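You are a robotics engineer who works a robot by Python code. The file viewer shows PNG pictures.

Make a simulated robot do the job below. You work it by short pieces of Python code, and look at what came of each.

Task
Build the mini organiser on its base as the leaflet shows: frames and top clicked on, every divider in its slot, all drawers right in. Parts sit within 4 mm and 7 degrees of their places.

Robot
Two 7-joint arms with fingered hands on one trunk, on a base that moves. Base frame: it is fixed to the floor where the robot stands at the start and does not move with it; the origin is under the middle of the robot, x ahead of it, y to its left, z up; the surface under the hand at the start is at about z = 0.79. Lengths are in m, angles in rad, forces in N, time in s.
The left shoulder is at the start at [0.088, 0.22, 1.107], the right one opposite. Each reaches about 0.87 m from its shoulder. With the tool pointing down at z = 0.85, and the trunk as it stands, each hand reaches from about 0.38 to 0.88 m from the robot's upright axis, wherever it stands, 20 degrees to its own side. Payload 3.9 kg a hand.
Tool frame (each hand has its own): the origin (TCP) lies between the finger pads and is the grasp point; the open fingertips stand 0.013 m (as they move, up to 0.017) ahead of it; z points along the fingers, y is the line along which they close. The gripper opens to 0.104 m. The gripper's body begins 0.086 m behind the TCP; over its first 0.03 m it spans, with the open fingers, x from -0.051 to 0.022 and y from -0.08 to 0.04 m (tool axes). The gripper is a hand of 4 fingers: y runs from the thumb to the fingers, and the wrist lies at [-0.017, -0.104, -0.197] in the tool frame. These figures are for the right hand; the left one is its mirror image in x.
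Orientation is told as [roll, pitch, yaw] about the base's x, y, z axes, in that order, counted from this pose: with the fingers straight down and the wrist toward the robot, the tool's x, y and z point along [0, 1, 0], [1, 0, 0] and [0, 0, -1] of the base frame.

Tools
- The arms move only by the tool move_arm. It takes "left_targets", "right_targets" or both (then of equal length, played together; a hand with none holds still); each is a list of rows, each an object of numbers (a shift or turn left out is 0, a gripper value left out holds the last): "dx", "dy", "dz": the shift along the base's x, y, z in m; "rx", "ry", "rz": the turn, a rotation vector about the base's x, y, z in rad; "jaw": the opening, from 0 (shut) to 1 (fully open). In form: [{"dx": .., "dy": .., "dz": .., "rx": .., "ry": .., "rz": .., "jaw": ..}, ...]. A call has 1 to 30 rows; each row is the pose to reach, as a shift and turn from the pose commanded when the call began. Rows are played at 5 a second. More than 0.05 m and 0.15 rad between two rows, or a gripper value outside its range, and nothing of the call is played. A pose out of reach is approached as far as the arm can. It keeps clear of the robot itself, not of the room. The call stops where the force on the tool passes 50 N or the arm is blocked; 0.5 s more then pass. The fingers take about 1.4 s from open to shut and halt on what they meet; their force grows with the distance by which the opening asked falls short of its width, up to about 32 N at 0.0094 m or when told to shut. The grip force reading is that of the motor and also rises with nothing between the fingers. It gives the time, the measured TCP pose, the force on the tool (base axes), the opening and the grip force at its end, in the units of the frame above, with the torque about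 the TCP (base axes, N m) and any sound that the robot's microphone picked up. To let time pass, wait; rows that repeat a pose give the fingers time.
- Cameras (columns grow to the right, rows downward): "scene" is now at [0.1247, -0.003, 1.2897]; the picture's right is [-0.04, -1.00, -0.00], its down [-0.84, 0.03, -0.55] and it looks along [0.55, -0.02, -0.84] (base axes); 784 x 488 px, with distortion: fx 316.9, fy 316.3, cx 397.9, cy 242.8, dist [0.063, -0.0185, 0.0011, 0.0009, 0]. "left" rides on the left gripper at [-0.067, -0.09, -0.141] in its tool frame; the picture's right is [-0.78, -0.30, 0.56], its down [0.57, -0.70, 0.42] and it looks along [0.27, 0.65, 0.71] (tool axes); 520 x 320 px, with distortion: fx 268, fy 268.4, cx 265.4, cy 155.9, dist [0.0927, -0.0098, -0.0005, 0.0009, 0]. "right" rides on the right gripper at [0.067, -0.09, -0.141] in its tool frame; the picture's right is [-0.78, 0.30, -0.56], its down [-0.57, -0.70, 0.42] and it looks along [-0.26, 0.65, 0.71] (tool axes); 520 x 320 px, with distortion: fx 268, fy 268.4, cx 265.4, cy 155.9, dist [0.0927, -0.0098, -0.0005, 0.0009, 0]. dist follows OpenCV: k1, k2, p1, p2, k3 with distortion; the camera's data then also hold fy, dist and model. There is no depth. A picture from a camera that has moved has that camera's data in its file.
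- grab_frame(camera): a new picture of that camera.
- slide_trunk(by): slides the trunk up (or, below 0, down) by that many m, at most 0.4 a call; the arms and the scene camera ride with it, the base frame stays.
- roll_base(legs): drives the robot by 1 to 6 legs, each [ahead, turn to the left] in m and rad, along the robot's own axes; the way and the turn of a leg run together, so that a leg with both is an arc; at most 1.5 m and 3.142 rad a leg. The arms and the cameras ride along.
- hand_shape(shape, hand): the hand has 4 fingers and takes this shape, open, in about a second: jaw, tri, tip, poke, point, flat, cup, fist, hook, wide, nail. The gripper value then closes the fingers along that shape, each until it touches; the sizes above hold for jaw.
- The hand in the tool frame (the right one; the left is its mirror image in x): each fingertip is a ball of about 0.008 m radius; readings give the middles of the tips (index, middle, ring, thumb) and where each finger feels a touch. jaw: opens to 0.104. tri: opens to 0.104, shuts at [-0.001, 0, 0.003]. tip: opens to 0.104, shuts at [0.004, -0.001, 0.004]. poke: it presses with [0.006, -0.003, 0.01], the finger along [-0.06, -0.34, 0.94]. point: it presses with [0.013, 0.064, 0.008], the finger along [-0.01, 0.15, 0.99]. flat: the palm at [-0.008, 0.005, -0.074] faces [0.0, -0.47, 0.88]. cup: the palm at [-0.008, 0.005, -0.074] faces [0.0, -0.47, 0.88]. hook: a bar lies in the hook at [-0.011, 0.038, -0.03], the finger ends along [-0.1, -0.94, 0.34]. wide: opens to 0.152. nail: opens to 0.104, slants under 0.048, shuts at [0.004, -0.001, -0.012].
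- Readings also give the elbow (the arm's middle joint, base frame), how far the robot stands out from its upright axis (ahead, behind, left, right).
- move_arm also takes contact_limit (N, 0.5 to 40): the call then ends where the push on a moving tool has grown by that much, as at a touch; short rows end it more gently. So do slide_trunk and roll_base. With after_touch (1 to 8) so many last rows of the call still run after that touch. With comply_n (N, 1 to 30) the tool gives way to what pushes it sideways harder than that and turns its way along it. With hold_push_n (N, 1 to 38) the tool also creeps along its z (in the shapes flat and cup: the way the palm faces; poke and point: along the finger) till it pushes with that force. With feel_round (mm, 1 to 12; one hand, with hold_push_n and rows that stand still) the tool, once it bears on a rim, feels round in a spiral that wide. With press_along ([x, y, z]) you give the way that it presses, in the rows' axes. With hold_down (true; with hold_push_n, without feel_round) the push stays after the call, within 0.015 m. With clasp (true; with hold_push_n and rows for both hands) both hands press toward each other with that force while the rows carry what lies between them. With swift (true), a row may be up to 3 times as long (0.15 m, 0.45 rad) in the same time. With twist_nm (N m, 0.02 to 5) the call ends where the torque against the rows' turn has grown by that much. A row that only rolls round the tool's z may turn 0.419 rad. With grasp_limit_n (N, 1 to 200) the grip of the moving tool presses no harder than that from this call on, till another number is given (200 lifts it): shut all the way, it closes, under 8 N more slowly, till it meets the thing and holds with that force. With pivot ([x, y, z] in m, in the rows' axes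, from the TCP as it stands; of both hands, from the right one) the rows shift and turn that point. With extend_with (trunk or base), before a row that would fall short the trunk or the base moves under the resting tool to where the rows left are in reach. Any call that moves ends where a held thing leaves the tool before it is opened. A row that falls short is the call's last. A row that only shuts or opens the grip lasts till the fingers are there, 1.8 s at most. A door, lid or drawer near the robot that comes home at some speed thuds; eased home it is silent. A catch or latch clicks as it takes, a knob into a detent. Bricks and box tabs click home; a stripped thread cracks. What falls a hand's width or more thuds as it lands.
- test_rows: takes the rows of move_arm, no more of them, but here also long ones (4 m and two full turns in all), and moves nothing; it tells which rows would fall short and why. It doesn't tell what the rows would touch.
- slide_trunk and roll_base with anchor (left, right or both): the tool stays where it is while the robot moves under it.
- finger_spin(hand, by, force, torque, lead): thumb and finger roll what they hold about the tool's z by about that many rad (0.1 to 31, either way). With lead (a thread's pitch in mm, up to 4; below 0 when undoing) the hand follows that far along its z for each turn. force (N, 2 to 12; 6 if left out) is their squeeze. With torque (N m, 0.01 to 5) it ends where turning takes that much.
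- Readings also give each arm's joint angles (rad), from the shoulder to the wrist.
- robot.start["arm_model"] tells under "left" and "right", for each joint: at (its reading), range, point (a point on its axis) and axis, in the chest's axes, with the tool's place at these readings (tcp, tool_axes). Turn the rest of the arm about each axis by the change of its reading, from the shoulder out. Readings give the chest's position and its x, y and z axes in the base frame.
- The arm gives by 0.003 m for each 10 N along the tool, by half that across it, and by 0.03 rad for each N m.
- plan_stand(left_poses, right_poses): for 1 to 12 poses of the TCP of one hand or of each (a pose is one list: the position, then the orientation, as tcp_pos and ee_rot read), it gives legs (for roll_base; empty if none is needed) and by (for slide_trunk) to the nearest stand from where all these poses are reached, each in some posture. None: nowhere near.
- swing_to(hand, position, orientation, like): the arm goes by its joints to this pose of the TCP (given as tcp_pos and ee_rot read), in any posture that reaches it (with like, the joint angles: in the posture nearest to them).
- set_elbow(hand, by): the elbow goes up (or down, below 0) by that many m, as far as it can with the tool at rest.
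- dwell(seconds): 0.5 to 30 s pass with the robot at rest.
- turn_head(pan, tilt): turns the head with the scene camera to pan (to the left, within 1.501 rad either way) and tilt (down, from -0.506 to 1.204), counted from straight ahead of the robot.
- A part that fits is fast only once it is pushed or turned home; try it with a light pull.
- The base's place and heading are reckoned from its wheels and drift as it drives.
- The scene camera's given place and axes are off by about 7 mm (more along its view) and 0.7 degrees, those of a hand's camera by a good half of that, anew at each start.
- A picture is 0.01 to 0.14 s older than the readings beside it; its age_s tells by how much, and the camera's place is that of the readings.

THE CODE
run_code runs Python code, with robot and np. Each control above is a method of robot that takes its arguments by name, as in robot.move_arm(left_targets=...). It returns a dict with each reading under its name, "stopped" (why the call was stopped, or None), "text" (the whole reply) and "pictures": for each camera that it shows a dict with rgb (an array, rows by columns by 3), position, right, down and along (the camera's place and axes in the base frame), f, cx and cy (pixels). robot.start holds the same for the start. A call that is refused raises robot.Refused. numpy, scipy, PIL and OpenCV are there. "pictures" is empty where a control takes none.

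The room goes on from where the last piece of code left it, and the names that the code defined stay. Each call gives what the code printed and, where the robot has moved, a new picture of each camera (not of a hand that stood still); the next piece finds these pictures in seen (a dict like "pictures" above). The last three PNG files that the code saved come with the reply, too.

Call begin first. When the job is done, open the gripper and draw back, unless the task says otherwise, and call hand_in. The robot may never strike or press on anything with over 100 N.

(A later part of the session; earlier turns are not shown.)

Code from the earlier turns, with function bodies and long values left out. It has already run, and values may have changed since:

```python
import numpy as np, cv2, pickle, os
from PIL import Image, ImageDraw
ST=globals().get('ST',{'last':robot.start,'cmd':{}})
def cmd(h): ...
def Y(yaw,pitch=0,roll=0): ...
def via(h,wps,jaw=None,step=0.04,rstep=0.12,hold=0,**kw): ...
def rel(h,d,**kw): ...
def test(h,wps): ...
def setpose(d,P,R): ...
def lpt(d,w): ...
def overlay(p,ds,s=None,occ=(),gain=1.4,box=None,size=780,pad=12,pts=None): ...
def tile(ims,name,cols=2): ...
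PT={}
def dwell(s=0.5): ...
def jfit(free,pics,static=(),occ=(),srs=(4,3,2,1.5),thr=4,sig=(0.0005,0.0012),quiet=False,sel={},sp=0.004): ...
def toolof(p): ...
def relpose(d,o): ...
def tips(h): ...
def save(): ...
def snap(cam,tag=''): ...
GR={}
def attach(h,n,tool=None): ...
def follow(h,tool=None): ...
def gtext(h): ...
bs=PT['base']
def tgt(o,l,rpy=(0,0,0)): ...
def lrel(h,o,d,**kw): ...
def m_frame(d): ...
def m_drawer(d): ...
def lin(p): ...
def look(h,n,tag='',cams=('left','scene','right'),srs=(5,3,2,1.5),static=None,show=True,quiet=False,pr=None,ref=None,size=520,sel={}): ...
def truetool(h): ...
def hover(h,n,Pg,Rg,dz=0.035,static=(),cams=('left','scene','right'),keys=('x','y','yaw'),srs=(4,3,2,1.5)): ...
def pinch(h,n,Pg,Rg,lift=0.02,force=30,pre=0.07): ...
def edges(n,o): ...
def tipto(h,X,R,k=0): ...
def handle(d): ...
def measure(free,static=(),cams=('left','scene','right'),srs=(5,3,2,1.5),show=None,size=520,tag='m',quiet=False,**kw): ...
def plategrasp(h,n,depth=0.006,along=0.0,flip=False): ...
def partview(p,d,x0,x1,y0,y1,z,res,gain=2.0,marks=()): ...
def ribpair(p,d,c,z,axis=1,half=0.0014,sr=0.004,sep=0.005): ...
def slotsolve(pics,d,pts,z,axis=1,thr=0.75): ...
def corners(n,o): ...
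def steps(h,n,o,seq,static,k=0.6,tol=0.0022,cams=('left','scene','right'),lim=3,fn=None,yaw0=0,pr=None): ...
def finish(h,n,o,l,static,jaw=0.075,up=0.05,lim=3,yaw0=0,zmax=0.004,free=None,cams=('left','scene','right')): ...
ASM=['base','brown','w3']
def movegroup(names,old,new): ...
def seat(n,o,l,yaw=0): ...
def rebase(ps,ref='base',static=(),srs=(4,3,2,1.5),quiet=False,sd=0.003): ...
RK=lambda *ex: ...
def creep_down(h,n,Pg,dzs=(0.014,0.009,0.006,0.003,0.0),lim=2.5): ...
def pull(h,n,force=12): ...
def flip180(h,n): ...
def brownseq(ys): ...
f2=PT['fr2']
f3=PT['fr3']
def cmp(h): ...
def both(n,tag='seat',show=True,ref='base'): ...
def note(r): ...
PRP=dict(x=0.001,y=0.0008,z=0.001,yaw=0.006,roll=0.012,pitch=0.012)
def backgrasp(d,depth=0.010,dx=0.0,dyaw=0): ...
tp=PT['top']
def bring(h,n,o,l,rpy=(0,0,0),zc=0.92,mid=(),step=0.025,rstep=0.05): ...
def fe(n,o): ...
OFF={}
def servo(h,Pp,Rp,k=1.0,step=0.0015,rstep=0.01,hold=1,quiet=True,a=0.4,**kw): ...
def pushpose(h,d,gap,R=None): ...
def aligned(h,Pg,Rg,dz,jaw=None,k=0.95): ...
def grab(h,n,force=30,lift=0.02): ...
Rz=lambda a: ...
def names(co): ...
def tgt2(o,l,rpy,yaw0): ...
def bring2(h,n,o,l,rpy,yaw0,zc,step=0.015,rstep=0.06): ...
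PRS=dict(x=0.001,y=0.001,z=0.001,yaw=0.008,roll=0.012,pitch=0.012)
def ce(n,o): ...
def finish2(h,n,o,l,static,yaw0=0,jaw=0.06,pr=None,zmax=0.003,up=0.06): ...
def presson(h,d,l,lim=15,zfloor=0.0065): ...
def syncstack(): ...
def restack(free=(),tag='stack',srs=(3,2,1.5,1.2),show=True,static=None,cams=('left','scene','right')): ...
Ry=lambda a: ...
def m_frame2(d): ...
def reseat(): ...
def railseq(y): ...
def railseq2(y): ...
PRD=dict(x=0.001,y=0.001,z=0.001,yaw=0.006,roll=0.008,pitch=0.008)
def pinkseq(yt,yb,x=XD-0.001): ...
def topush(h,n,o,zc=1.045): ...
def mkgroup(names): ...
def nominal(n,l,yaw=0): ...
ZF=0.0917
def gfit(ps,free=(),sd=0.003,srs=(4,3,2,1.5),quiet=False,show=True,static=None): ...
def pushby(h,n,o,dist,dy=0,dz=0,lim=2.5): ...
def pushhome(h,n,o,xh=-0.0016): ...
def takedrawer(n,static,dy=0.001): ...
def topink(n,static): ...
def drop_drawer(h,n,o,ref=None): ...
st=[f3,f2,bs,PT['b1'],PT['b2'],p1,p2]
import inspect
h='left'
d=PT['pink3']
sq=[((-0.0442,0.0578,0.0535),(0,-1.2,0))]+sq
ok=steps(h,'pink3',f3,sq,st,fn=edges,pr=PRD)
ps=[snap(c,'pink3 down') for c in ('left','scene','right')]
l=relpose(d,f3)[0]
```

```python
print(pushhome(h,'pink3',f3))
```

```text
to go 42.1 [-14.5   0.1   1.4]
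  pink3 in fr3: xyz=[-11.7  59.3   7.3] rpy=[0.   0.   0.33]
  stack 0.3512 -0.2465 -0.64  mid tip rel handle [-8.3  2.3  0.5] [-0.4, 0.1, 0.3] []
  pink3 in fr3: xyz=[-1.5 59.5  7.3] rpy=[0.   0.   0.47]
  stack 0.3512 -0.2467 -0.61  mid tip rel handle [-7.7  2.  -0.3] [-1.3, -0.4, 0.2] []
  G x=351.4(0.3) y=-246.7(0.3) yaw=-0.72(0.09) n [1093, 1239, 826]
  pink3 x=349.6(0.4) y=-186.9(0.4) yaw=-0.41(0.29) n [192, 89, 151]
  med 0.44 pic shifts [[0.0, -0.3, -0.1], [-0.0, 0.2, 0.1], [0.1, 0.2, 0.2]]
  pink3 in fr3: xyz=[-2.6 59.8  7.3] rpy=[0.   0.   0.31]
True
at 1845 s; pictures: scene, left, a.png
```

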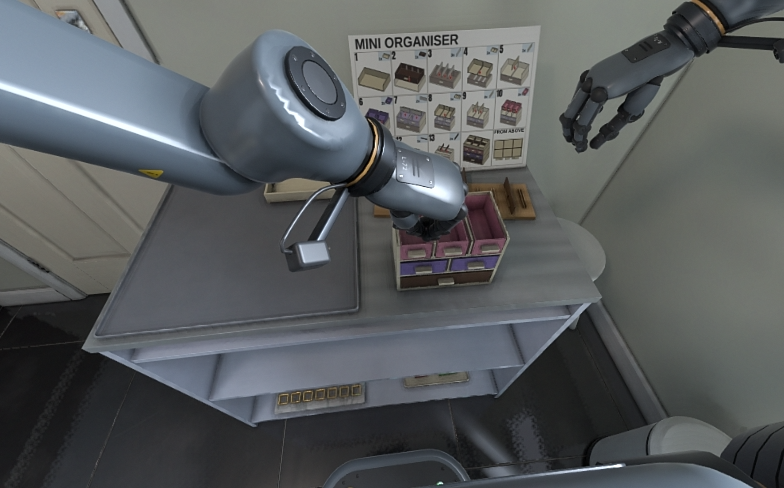

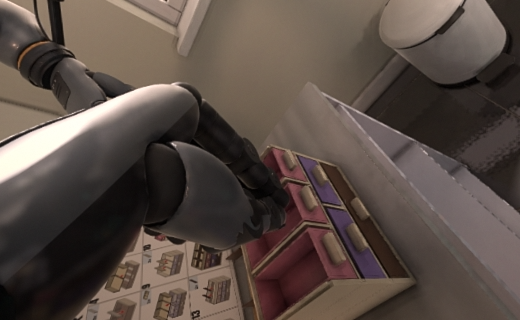

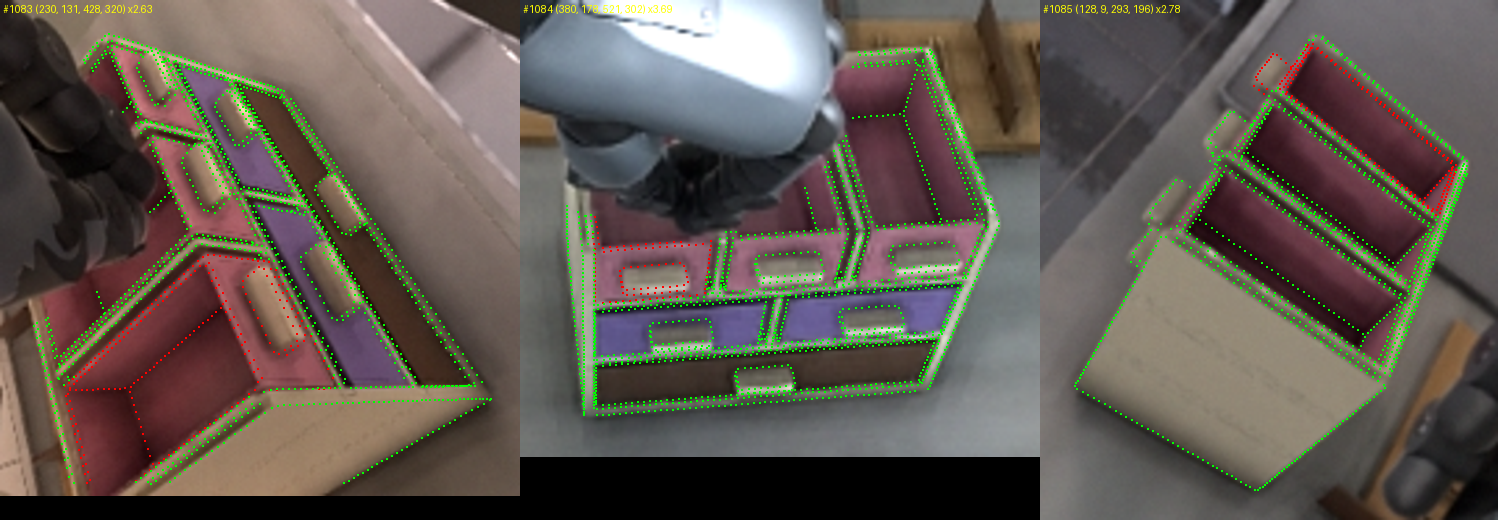

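```python
nominal('pink3',(-0.0018,0.0593,ZF+0.0073)); save()
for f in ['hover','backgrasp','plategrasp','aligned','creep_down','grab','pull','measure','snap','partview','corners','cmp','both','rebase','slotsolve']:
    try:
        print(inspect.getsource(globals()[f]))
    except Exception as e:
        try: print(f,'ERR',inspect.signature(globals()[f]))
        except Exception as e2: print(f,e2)
print(tp); print(PRP,PRS,PRD)
```

```text
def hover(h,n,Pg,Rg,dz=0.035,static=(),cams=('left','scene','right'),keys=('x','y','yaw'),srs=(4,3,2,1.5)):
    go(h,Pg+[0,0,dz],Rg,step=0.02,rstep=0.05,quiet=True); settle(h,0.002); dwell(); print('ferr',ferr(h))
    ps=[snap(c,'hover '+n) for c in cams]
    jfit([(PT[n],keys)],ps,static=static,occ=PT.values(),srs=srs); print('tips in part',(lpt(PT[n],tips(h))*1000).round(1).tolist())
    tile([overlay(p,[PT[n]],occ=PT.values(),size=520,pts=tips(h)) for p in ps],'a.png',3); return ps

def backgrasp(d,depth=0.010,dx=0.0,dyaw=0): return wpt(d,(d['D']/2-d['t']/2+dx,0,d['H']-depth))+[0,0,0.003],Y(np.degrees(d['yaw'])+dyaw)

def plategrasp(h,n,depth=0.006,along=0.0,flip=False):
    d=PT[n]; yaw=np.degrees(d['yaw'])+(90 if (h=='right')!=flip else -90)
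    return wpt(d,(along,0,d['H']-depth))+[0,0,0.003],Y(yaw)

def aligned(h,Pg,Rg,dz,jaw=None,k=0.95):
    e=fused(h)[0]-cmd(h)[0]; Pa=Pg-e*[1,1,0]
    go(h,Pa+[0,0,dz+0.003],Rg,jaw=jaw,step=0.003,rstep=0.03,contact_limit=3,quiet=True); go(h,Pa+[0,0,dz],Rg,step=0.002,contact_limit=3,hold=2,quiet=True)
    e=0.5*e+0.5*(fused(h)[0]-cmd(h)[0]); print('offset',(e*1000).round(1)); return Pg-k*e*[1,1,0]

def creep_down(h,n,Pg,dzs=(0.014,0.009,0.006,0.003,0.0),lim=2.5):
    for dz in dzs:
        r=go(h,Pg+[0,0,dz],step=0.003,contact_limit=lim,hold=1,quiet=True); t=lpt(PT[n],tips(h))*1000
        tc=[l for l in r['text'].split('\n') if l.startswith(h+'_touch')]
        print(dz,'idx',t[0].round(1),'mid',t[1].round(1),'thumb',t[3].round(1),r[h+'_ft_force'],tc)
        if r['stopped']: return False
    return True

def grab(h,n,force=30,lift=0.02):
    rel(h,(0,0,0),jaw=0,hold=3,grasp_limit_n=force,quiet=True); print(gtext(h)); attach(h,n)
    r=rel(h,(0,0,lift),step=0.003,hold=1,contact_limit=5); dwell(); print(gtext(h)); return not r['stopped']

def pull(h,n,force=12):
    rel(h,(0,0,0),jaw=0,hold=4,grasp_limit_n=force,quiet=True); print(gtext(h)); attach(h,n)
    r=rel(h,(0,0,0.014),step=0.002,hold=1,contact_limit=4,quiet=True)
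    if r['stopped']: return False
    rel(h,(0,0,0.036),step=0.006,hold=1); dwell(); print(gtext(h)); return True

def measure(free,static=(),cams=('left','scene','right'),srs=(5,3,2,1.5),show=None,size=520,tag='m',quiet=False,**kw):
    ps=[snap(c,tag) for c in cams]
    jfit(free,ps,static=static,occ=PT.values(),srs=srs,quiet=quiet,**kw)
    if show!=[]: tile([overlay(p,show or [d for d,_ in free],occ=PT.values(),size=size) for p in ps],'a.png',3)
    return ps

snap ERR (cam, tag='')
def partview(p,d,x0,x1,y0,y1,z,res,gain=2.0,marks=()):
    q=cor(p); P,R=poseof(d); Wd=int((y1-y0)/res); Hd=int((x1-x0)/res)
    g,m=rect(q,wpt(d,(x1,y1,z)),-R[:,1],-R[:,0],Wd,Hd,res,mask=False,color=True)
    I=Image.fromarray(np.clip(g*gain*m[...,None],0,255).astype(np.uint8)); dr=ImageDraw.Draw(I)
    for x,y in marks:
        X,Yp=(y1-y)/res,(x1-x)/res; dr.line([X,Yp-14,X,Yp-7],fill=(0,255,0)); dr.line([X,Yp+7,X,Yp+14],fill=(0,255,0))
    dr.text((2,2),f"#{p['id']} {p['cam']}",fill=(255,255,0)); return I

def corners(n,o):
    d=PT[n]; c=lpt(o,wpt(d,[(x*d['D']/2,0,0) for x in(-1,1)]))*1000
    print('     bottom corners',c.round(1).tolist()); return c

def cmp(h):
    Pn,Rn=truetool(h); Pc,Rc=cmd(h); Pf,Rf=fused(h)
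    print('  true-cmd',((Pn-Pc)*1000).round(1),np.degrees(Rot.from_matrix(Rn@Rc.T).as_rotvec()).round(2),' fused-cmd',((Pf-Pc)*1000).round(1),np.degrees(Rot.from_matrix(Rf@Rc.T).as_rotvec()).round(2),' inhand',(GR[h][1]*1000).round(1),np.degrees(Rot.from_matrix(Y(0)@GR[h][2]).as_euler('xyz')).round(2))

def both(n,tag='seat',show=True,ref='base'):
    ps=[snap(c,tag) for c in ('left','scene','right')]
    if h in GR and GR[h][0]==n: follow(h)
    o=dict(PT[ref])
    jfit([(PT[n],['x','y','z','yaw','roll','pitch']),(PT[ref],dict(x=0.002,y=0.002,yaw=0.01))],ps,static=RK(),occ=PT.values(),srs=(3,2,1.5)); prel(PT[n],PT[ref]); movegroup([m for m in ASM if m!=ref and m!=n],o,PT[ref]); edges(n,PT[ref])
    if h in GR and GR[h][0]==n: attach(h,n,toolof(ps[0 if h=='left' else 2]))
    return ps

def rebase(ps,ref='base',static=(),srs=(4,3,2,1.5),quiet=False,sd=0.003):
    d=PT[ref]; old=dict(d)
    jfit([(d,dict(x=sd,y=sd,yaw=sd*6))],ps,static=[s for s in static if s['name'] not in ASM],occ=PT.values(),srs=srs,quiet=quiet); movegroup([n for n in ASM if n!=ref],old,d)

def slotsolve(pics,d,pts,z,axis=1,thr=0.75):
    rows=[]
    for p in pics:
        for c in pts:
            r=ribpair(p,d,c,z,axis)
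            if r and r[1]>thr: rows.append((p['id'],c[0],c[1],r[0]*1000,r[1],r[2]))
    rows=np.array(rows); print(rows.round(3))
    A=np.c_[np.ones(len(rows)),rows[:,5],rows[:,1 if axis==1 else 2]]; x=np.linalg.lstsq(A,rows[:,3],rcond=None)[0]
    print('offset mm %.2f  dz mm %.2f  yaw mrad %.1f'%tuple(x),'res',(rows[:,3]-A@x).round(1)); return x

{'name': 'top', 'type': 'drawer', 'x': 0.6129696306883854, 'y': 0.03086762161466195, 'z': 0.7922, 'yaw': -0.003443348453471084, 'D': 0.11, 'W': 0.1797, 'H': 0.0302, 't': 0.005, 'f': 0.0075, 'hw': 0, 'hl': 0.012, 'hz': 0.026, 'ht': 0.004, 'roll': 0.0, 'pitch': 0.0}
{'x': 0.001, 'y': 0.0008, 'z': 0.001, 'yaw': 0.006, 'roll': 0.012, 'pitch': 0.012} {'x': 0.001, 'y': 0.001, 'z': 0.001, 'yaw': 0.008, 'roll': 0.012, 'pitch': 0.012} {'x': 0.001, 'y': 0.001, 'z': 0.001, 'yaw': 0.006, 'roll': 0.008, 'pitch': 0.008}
at 1845 s; pictures: none, as the robot has not moved
```

```python
h='left'
Pg,Rg=backgrasp(tp,0.012); print(Pg, cmd(h)[0])
P0_=cmd(h)[0]
wp=[(np.r_[P0_[:2],1.06],cmd(h)[1]),(np.array([0.36,-0.10,1.06]),Y(-45)),(np.array([0.50,0.0,1.0]),Y(-5)),(Pg+[0,0,0.10],Rg)]
print(test(h,wp+[(Pg,Rg)])[:900])
```

```text
[0.6655 0.0307 0.8134] [ 0.2429 -0.1757  1.0203]
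left hand would fall short: row 4, 5, 6 (row 4: joint 3, 7 at its end (1 is at the shoulder); short by 0.141 m and 0.541 rad; another posture of the arm reaches the last pose; with extend_with the robot looks for a place from which the rows are in reach)
left fingertips at the last pose, as now bent (base frame): [[0.677, 0.016, 0.809], [0.673, 0.034, 0.811], [0.664, 0.053, 0.874], [0.667, 0.023, 0.811]]
at 1847 s; pictures: scene
```

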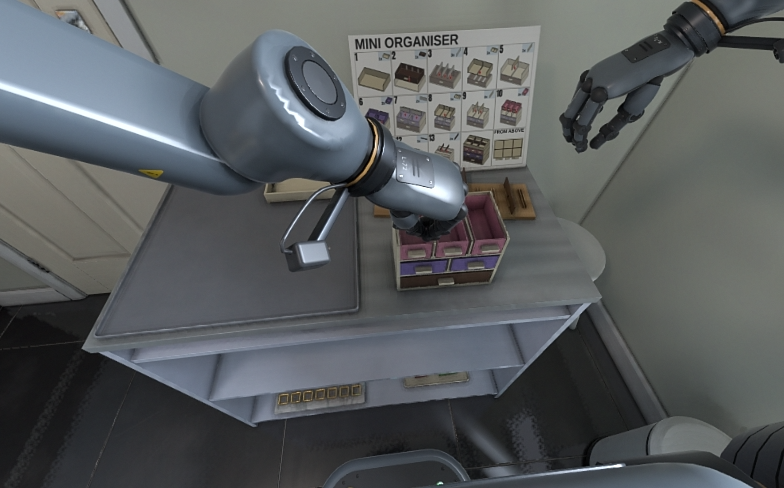

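```python
print([l for l in ST['last']['text'].split('\n') if 'joint' in l or 'elbow' in l])
for mid in ([(np.array([0.33,-0.15,1.045]),Y(-45)),(np.array([0.40,-0.08,1.03]),Y(-5))],
            [(np.array([0.36,-0.10,1.04]),Y(-45)),(np.array([0.45,0.05,0.98]),Y(-45)),(np.array([0.55,0.05,0.93]),Y(-45))],
            [(np.array([0.36,-0.10,1.04]),Y(-45)),(np.array([0.55,0.0,0.98]),Y(-45)),(np.array([0.65,0.03,0.93]),Y(-45))]):
    wp=[(np.r_[P0_[:2],1.045],cmd(h)[1])]+mid+[(Pg+[0,0,0.10],Rg)]
    print(test(h,wp+[(Pg,Rg)])[:400])
```

```text
['left_joint angles: [2.686, 0.974, -2.424, 2.381, 0.187, 0.096, 1.557]', 'left_elbow: [0.0695, 0.1921, 1.3959]', 'right_joint angles: [1.62, 1.676, -1.449, 1.658, 2.477, -1.382, -1.197]', 'right_elbow: [0.0475, -0.5969, 1.223]']
left hand would fall short: row 4, 5, 6, 7 (row 4: joint 3, 7 at its end (1 is at the shoulder); short by 0.087 m and 0.611 rad; another posture of the arm reaches the last pose; with extend_with the robot looks for a place from which the rows are in reach)
left fingertips at the last pose, as now bent (base frame): [[0.677, 0.016, 0.809], [0.673, 0.034, 0.811], [0.664, 0.053, 0.874], [0.667, 0.02
left hand would fall short: row 7, 8 (row 7: joint 3, 7 at its end (1 is at the shoulder); short by 0.023 m and 0.175 rad; another posture of the arm reaches the last pose; with extend_with the robot looks for a place from which the rows are in reach)
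left fingertips at the last pose, as now bent (base frame): [[0.677, 0.016, 0.809], [0.673, 0.034, 0.811], [0.664, 0.053, 0.874], [0.667, 0.023, 0.8
left hand would fall short: row 7, 8 (row 7: joint 3, 7 at its end (1 is at the shoulder); short by 0.003 m and 0.14 rad; another posture of the arm reaches the last pose; with extend_with the robot looks for a place from which the rows are in reach)
left fingertips at the last pose, as now bent (base frame): [[0.677, 0.016, 0.809], [0.673, 0.034, 0.811], [0.664, 0.053, 0.874], [0.667, 0.023, 0.81
at 1850 s; pictures: scene
```

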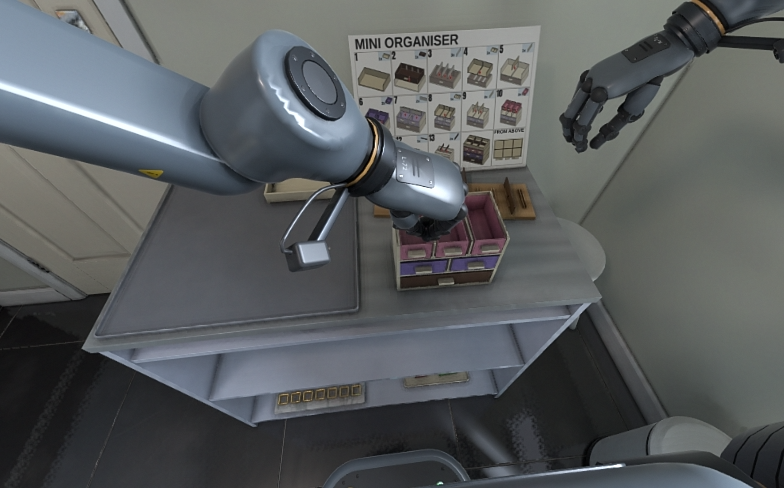

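```python
wp=[(np.array([0.29,-0.15,1.05]),Y(-70)),(np.array([0.38,0.06,1.02]),Y(-30)),(np.array([0.48,0.12,0.96]),Y(-15))]
t=test(h,wp); print(t[:300])
if t.startswith('every'):
    via(h,wp,jaw=0.1,step=0.025,rstep=0.07,quiet=True); dwell()
    print([l for l in ST['last']['text'].split('\n') if 'left_joint' in l or 'left_elbow' in l])
    print(test(h,[(Pg+[0,0,0.10],Rg),(Pg,Rg)])[:400])
```

```text
left hand would fall short: row 2, 3 (row 2: joint 3, 7 at its end (1 is at the shoulder); short by 0.034 m and 0.122 rad; another posture of the arm reaches the last pose; with extend_with the robot looks for a place from which the rows are in reach)
left fingertips at the last pose, as now bent (b
at 1853 s; pictures: scene
```

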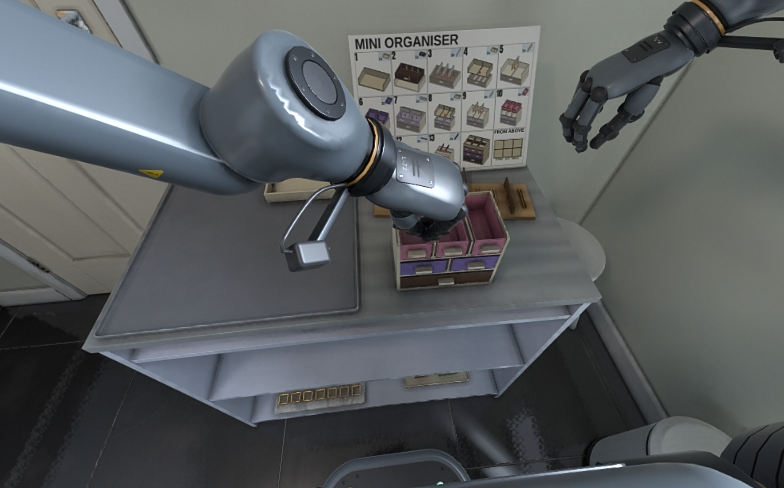

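```python
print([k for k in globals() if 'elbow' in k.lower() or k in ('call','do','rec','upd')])
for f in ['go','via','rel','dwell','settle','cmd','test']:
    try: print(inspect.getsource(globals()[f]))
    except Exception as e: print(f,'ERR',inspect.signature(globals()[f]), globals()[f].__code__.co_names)
print(ST.keys())
```

```text
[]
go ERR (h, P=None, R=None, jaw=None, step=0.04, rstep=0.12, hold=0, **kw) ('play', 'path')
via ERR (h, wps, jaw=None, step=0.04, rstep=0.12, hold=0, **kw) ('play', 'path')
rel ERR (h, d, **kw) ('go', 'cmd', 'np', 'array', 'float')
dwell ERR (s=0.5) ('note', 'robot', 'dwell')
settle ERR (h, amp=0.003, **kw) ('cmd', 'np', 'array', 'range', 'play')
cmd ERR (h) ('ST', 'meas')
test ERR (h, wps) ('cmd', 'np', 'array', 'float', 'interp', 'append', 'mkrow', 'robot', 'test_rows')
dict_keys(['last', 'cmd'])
at 1853 s; pictures: none, as the robot has not moved
```

```python
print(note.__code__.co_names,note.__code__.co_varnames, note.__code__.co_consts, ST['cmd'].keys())
r=robot.set_elbow(hand='left',by=-0.15); note(r)
print([l for l in r['text'].split('\n') if 'left_joint' in l or 'left_elbow' in l or 'left_tcp' in l], r['stopped'], r['text'][:300])
print(cmd(h)[0])
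t=test(h,wp+[(Pg+[0,0,0.10],Rg),(Pg,Rg)]); print(t[:300])
```

```text
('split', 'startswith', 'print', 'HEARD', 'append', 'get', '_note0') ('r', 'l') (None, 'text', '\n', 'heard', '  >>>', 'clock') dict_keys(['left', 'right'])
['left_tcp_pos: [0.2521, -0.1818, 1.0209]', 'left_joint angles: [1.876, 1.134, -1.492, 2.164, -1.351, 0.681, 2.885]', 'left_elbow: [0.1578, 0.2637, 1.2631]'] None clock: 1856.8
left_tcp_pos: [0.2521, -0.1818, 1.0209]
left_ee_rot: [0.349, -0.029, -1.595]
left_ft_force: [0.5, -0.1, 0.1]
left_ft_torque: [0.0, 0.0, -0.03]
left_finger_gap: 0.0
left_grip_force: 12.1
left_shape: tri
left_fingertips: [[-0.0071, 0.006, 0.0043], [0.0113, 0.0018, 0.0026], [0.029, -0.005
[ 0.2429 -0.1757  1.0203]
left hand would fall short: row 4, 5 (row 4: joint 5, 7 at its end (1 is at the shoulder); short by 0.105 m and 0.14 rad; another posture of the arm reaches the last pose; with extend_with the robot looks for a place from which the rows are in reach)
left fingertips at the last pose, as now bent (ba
at 1857 s; pictures: scene
```

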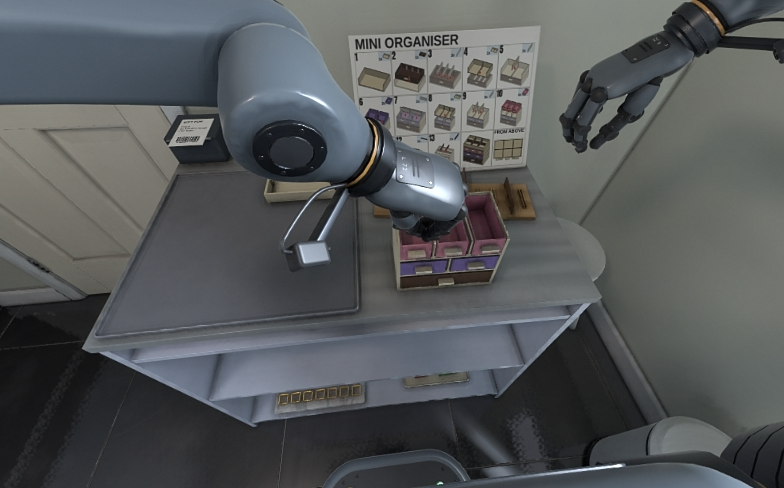

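```python
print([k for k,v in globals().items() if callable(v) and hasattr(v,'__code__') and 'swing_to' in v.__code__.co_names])
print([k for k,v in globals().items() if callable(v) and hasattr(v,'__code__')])
print(ST['cmd']['left'])
wp=[(np.array([0.29,-0.12,1.06]),Y(-70)),(np.array([0.38,0.10,1.08]),Y(-40))]
t=test(h,wp); print(t[:200])
if t.startswith('every'):
    via(h,wp,jaw=0.1,step=0.025,rstep=0.07,quiet=True); dwell()
    print([l for l in ST['last']['text'].split('\n') if 'left_joint' in l or 'left_elbow' in l or 'left_tcp' in l])
```

```text
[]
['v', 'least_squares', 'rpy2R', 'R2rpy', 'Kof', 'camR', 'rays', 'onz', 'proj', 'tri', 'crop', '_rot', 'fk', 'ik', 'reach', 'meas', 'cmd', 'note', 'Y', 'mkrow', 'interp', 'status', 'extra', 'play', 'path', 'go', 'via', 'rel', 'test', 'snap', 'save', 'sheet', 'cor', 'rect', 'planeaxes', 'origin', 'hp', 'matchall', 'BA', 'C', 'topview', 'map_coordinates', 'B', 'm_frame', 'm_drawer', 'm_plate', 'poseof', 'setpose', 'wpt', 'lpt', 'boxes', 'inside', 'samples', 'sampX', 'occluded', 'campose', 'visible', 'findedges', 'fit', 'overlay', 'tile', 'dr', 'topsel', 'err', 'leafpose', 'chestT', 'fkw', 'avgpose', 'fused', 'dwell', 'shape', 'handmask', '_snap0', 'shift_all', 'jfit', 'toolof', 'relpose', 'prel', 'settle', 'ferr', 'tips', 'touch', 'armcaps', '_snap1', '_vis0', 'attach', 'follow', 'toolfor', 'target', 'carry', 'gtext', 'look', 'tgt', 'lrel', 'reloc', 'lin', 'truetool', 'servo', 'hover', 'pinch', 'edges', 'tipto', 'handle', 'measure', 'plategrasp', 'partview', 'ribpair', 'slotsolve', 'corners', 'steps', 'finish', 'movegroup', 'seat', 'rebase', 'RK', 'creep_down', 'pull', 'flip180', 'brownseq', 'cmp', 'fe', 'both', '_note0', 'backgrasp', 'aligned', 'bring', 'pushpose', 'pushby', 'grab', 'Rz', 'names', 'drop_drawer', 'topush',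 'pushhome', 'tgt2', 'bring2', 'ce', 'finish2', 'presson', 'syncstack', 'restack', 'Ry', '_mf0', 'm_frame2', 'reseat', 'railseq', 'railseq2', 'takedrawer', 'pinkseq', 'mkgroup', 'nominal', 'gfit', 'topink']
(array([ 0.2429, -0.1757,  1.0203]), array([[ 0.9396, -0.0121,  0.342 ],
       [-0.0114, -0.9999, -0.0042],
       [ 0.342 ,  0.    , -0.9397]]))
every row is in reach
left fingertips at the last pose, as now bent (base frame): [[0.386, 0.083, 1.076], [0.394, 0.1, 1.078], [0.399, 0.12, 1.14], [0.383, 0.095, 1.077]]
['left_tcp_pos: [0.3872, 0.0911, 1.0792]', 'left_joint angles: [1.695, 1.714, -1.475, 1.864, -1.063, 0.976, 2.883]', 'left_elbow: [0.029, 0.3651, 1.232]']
at 1864 s; pictures: scene, left
```

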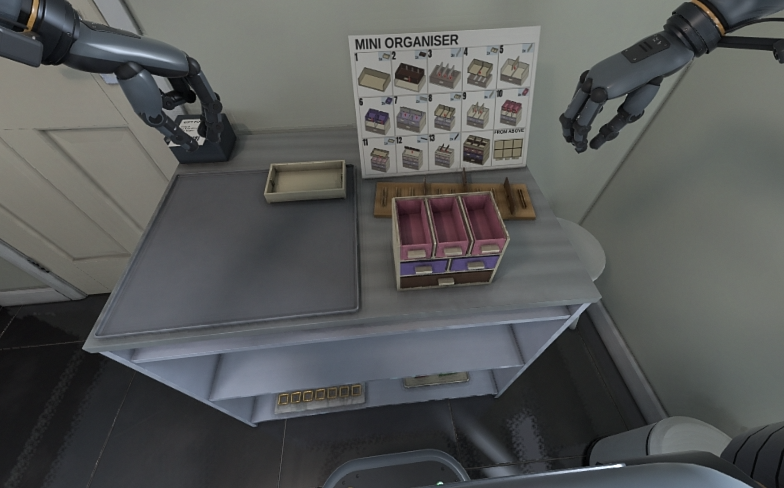

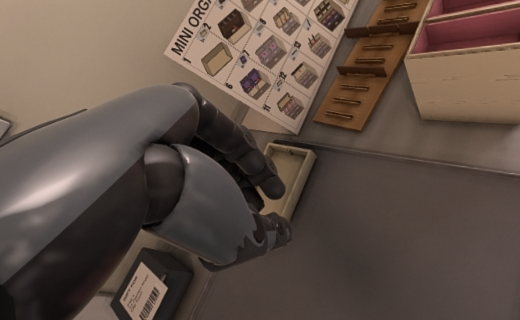

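```python
try:
    r=robot.swing_to(hand='left',position=[0.40,0.13,1.08],orientation=[0,0,-0.6],like=[1.6,1.5,-1.4,1.9,1.9,-1.0,-0.1]); note(r)
    ST['cmd']['left']=(np.array([0.40,0.13,1.08]),Y(np.degrees(-0.6)))
    print(r['stopped'],r['text'][:700])
    dwell()
    print(test(h,[(np.array([0.5,0.10,0.98]),Y(-10)),(Pg+[0,0,0.10],Rg),(Pg,Rg)])[:400])
except robot.Refused as e: print('refused',e)
```

```text
None clock: 1868.8
left_tcp_pos: [0.3993, 0.1298, 1.0798]
left_ee_rot: [0.003, -0.001, -0.601]
left_ft_force: [0.6, 0.8, 0.6]
left_ft_torque: [0.01, -0.02, 0.02]
left_finger_gap: 0.0096
left_grip_force: 0.1
left_shape: tri
left_fingertips: [[-0.0085, 0.0135, 0.0037], [0.0114, 0.0136, 0.0039], [0.0295, -0.0073, -0.0549], [0.0003, -0.0137, 0.0027]]
left_joint angles: [1.644, 1.768, -1.302, 2.147, 1.892, -1.009, 0.168]
left_elbow: [0.0113, 0.3657, 1.2287]
right_tcp_pos: [0.3906, -0.4569, 1.0293]
right_ee_rot: [-0.013, -0.002, 1.489]
right_ft_force: [-0.4, -0.2, -1.0]
right_ft_torque: [-0.03, 0.02, 0.01]
right_finger_gap: 0.0078
right_grip_force: 0.1
right_shape: tri
right_fingertips: [[0.0078, 0.011
every row is in reach
left fingertips at the last pose, as now bent (base frame): [[0.678, 0.023, 0.809], [0.679, 0.042, 0.809], [0.659, 0.061, 0.867], [0.652, 0.031, 0.81]]
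at 1869 s; pictures: scene, left
```

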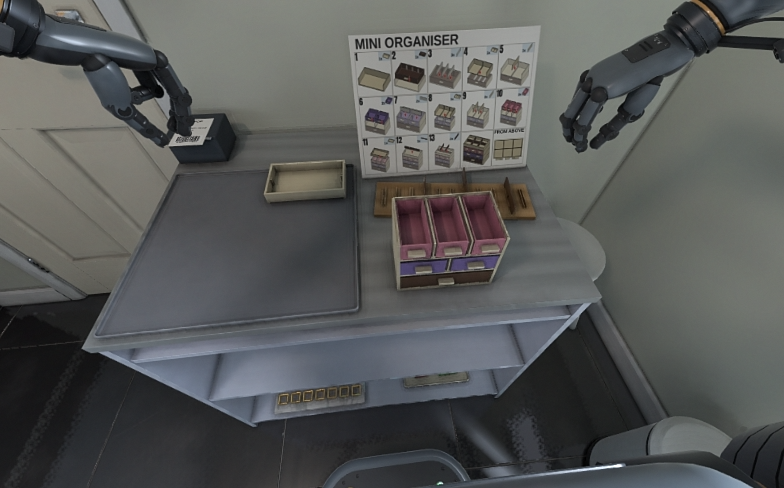

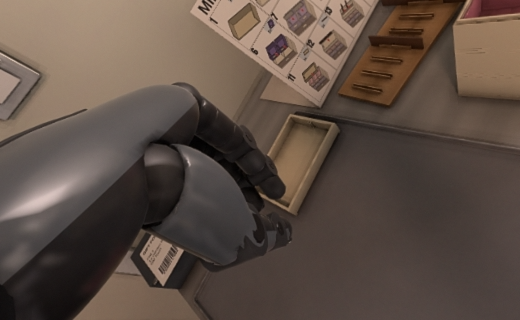

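```python
OFF.pop(h,None)
via(h,[(np.array([0.5,0.10,0.98]),Y(-10)),(np.array([0.56,0.0,0.93]),Y(-10))],step=0.025,rstep=0.07,quiet=True); dwell()
pl=snap('left','leaf')
print(pl.keys())
via(h,[(Pg+[0,0,0.10],Rg)],step=0.02,rstep=0.07,quiet=True)
ps=hover(h,'top',Pg,Rg,dz=0.05,static=[f3,f2,bs])
I=Image.fromarray(pl['rgb']).resize((1560,960),Image.LANCZOS); I.save('b.png')
```

```text
dict_keys(['position', 'right', 'down', 'along', 'f', 'cx', 'cy', 'fy', 'dist', 'model', 'age_s', 'rgb', 'cam', 'tag', 'id', 'state', 'cmd', 'tcp', 'raw', 'mask', 'caps'])
ferr [-0.63  0.48  0.51  0.18  0.06  0.07]
  top x=612.6(0.5) y=30.2(0.4) yaw=-0.09(0.15) n [170, 413, 119]
  med 0.29 pic shifts [[0.1, 0.4, 0.2], [0.0, 0.3, 0.1], [0.0, 0.3, 0.1]]
tips in part [[65.7, -7.4, 68.0], [65.8, 12.5, 67.8], [45.0, 30.4, 126.7], [38.5, 1.4, 69.0]]
at 1879 s; pictures: scene, left, a.png, b.png
```

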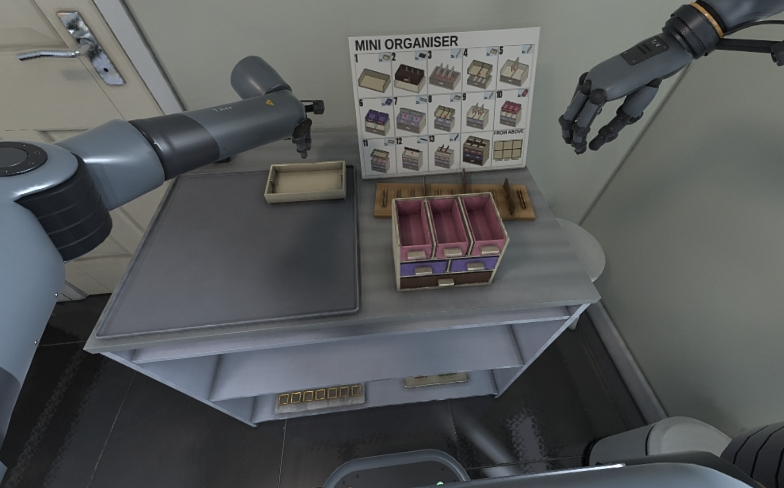

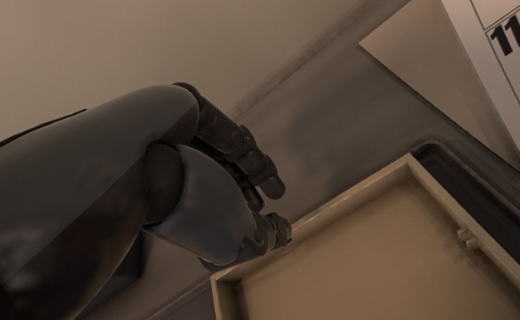

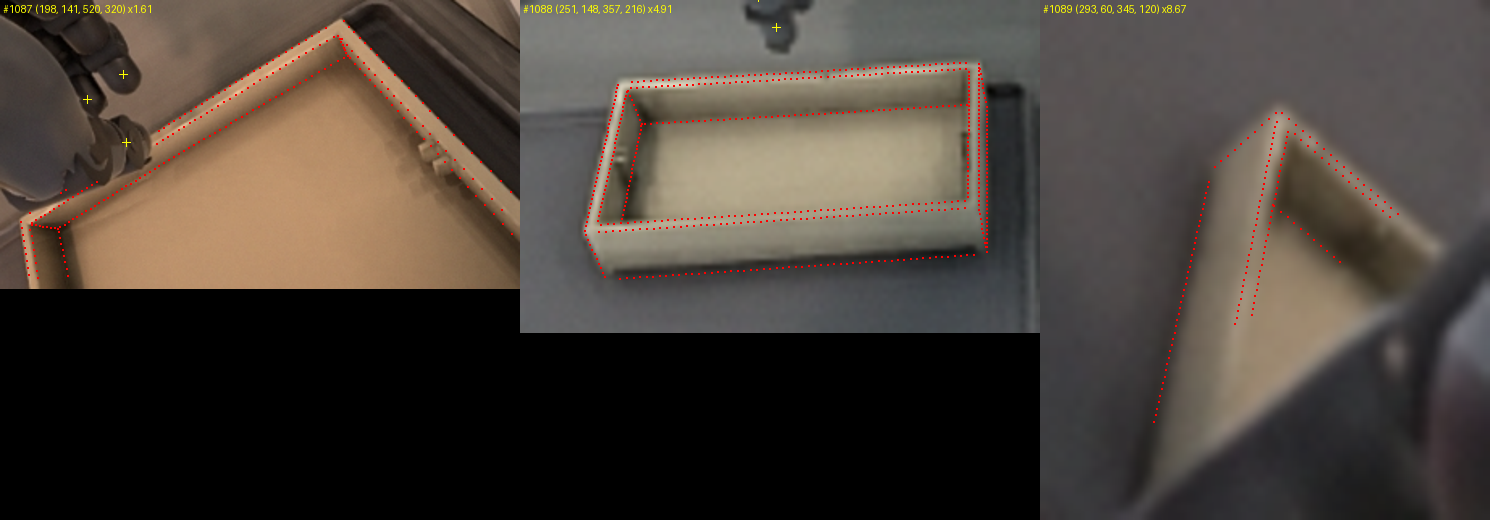

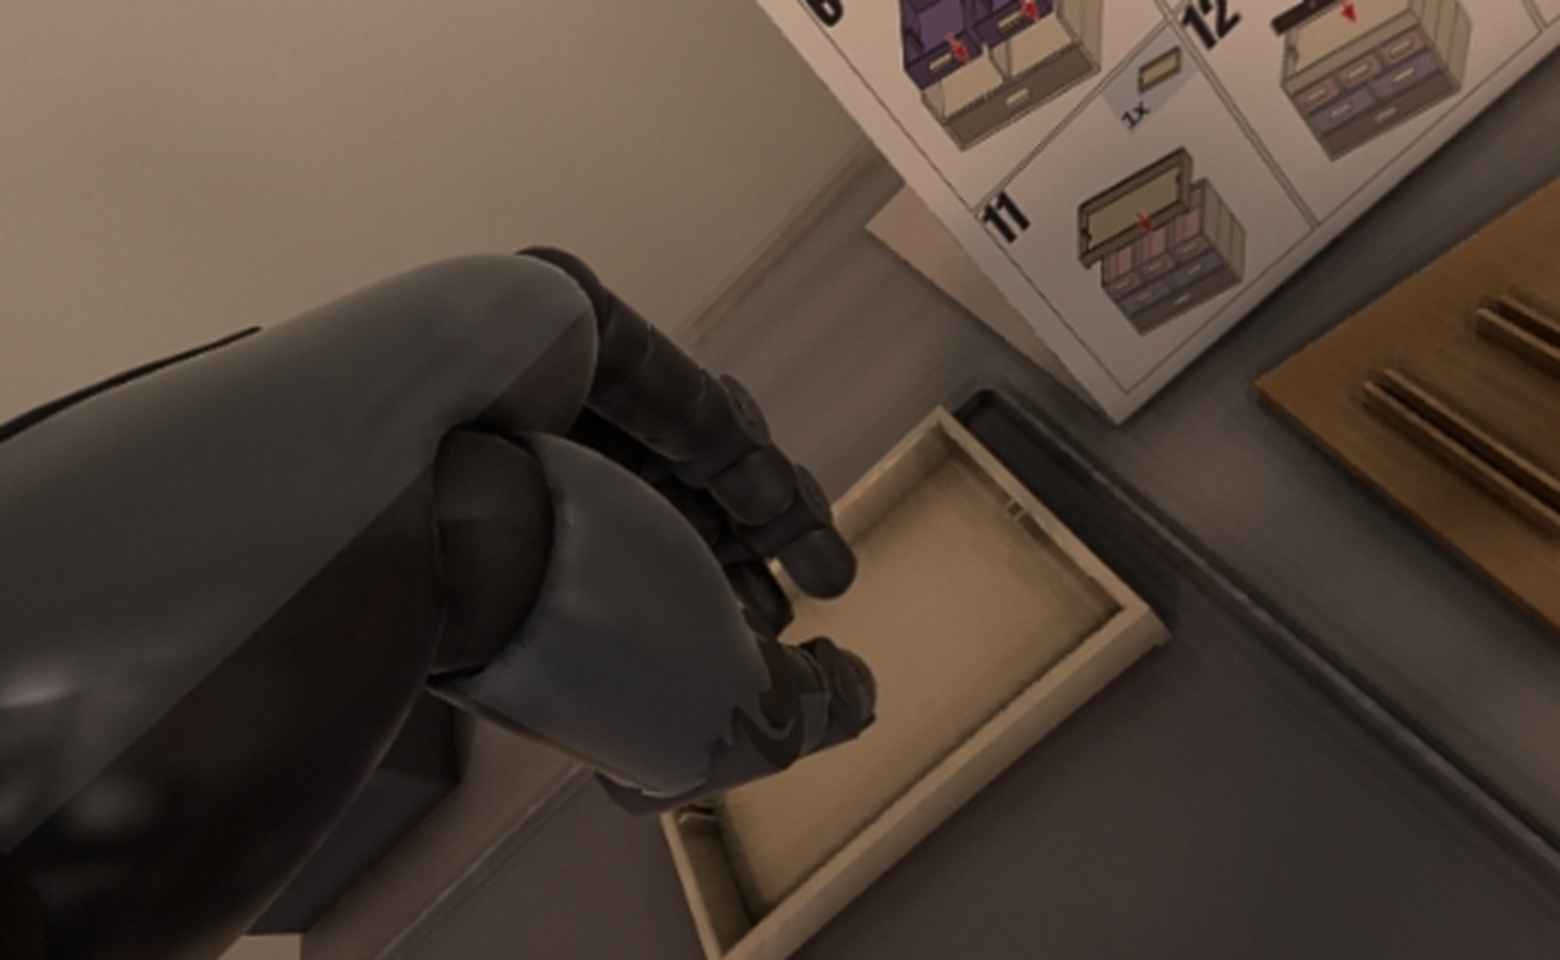

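```python
Pg,Rg=backgrasp(tp,0.0125); Pg=Pg+[0,-0.001,0]
Pc=aligned(h,Pg,Rg,0.028,jaw=0.15)
ok=creep_down(h,'top',Pc,dzs=(0.022,0.016,0.010,0.005,0.002,0.0)); print(ok)
ps=[snap(c,'top grasp') for c in ('left','scene','right')]
jfit([(tp,('x','y','yaw'))],ps,static=[f3,f2,bs],occ=PT.values(),srs=(3,2,1.5)); print((lpt(tp,tips(h))*1000).round(1).tolist())
tile([overlay(p,[tp],occ=PT.values(),size=520,pts=tips(h)) for p in ps],'a.png',3)
```

```text
offset [-0.8 -0.5  0.2]
0.022 idx [67.3 -9.8 39.4] mid [66.9  9.5 39.4] thumb [35.3 -1.7 40.7] [0.6, 0.0, -0.5] []
0.016 idx [66.7 -8.5 33.8] mid [66.3 10.8 33.8] thumb [34.7 -0.4 35.1] [0.1, 1.2, -0.2] []
0.01 idx [68.4 -7.4 28.3] mid [68.  11.9 28.2] thumb [36.4  0.7 29.5] [0.9, 0.6, -0.4] []
0.005 idx [68.8 -8.2 22.4] mid [68.4 11.1 22.4] thumb [36.8 -0.1 23.7] [0.2, -0.6, -0.1] []
  STOP stopped in row 2 (left hand): the force on the tool changed by as much as was asked; the comman
0.002 idx [67.7 -8.  18.3] mid [67.3 11.3 18.3] thumb [35.7  0.1 19.6] [0.2, 0.5, 0.8] []
False
  top x=612.5(0.5) y=30.6(0.4) yaw=-0.10(0.16) n [142, 389, 121]
  med 0.29 pic shifts [[0.2, -0.0, -0.1], [0.1, 0.2, 0.0], [-0.0, 0.3, 0.0]]
[[67.8, -8.4, 18.3], [67.4, 10.9, 18.3], [45.9, 29.1, 76.8], [35.8, -0.3, 19.6]]
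at 1886 s; pictures: scene, left, a.png
```

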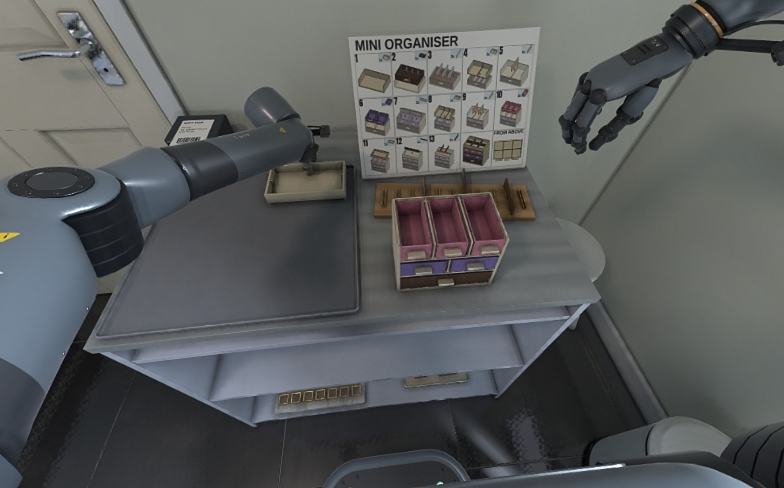

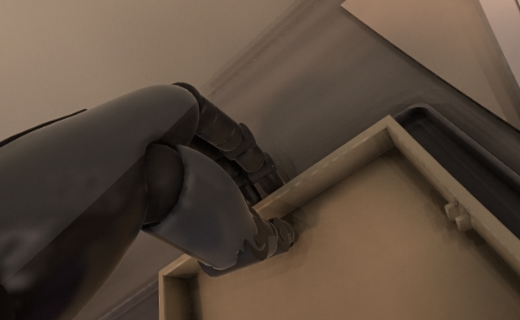

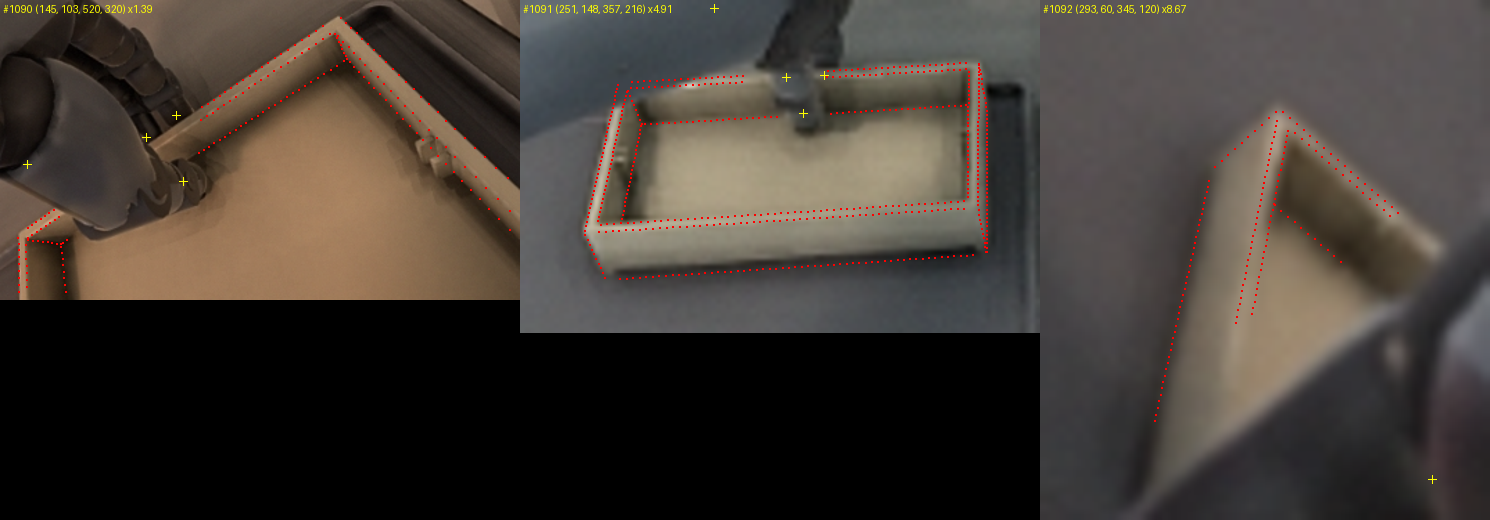

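```python
ok=grab(h,'top',force=30,lift=0.02); print(ok)
st=[f3,f2,bs]
ps=look(h,'top',static=st,ref=f3); cmp(h); print((lpt(tp,tips(h))*1000).round(1))
```

```text
left_finger_gap: 0.0 | left_grip_force: 29.7 | left_fingertips: [[-0.0075, 0.0071, 0.0044], [0.0108, 0.0069, 0.0044], [0.0296, -0.0073, -0.0612], [0.0013, -0.0078, 0.0026]] | left_touch: [[-0.0067, 0.0017, 0.0039], [0.0107, 0.0024, 0.0039], -, [0.0009, -0.0028, 0.0013]]
left t=1890 P=[0.6659 0.0314 0.8326] rpy=[ 0.2 -0.1 -0.1] err=[-0.   1.8 -2.3] rerr=[ 0.2 -0.1 -0. ] F=[-0.3, -0.3, -1.4] T=[0.0, -0.07, 0.0] gap=0.0 grip=29.8
left_finger_gap: 0.0 | left_grip_force: 29.6 | left_fingertips: [[-0.0075, 0.0071, 0.0044], [0.0108, 0.0069, 0.0044], [0.0303, -0.0037, -0.0649], [0.0013, -0.0078, 0.0026]] | left_touch: [[-0.0077, 0.002, 0.004], [0.0115, 0.0018, 0.0038], -, [0.001, -0.0033, 0.0027]]
True
  top x=612.7(0.7) y=30.0(0.4) z=812.4(0.6) yaw=1.23(0.24) roll=-0.26(0.36) pitch=0.71(0.48) n [134, 395, 121]
  med 0.32 pic shifts [[0.2, -0.2, -0.0], [0.1, 0.3, 0.0], [-0.0, 0.3, -0.0]]
  top in fr3: xyz=[257.8 280.  -68.8] rpy=[-0.26  0.71  1.95]
  true-cmd [-0.1  0.6 -1.3] [ 0.19 -0.09  0.02]  fused-cmd [ 0.2  1.3 -1.8] [ 0.21 -0.07 -0.01]  inhand [ -0.4 -53.1  21.1] [-0.45  0.81  1.3 ]
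[[60.1 -8.  17. ]
 [60.3 10.3 17.1]
 [49.2 29.5 86.4]
 [45.4  1.1 18.6]]
at 1890 s; pictures: scene, left, a.png
```

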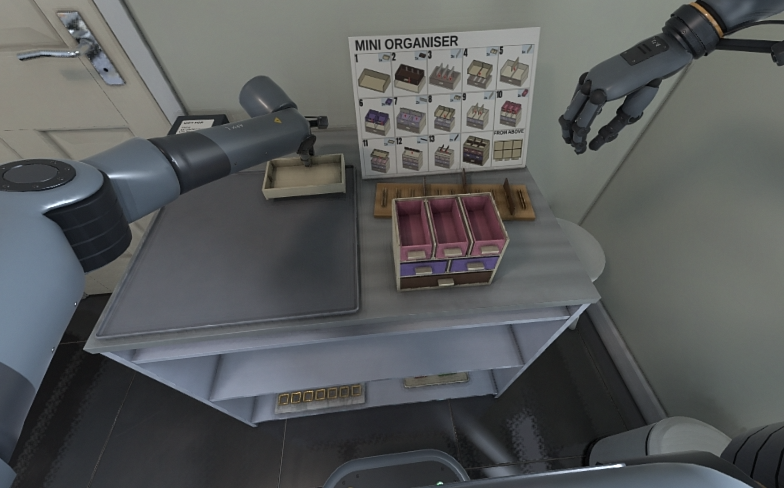

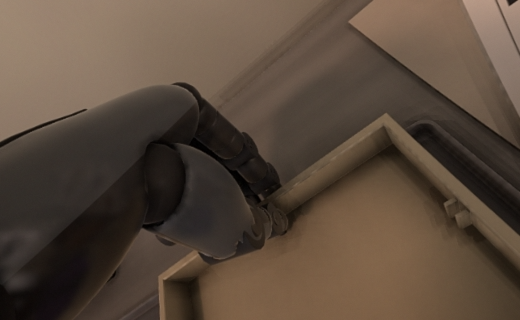

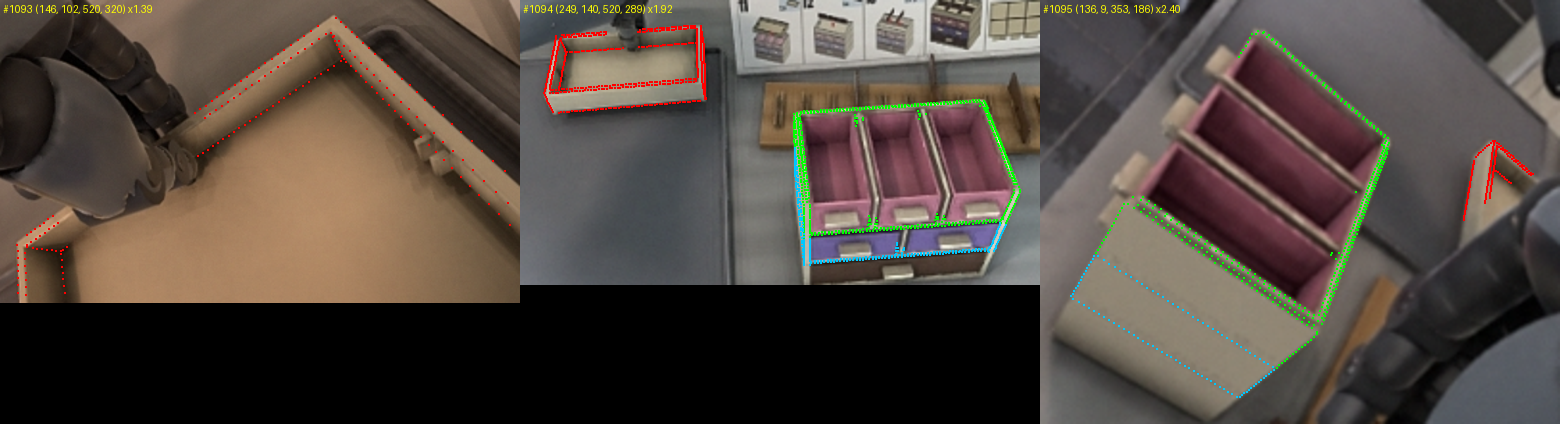

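```python
ok=bring(h,'top',f3,(0,0,0.0462+0.028),zc=0.90,mid=[(np.array([0.47,0.02,0.975]),Rz(0)),(np.array([0.38,-0.10,0.975]),Rz(0))],step=0.02); print(ok)
follow(h)
ps=[snap(c,'top over') for c in ('left','scene','right')]
gfit(ps,[(tp,['x','y','z','yaw','roll','pitch'])],sd=0.001,static=[]); attach(h,'top',toolof(ps[0])); cmp(h)
```

```text
left t=1898 P=[ 0.4058 -0.2498  0.9764] rpy=[ 0.5 -1.  -1.8] err=[ 1.6 -1.4 -0.8] rerr=[ 0.  -0.2  0.2] F=[-0.2, 0.3, -0.6] T=[0.01, -0.07, 0.0] gap=0.0 grip=30.6
left_finger_gap: 0.0 | left_grip_force: 29.9 | left_fingertips: [[-0.0075, 0.0071, 0.0044], [0.0114, 0.0069, 0.0034], [0.0303, -0.0037, -0.0649], [0.0, -0.008, 0.0023]] | left_touch: [[-0.0078, 0.0028, 0.0038], [0.0107, 0.0023, 0.0034], -, [0.001, -0.0035, 0.002]]
True
  G x=351.1(0.4) y=-246.2(0.4) yaw=-0.57(0.14) n [0, 1220, 283]
  top x=351.5(0.4) y=-247.4(0.4) z=953.9(0.3) yaw=0.78(0.15) roll=0.58(0.20) pitch=-1.53(0.35) n [137, 351, 259]
  med 0.36 pic shifts [[0.1, -0.1, 0.1], [-0.1, 0.4, -0.0], [0.1, 0.3, 0.0]]
  top in fr3: xyz=[ 0.3 -1.2 72.7] rpy=[ 0.58 -1.53  1.34]
  true-cmd [-0.5  0.6 -0. ] [ 0.03 -0.18  0.13]  fused-cmd [-0.3  0.8 -0.5] [ 0.04 -0.16  0.14]  inhand [ -1.6 -52.6  22.5] [ 0.12 -0.53  2.68]
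at 1901 s; pictures: scene, left, a.png
```

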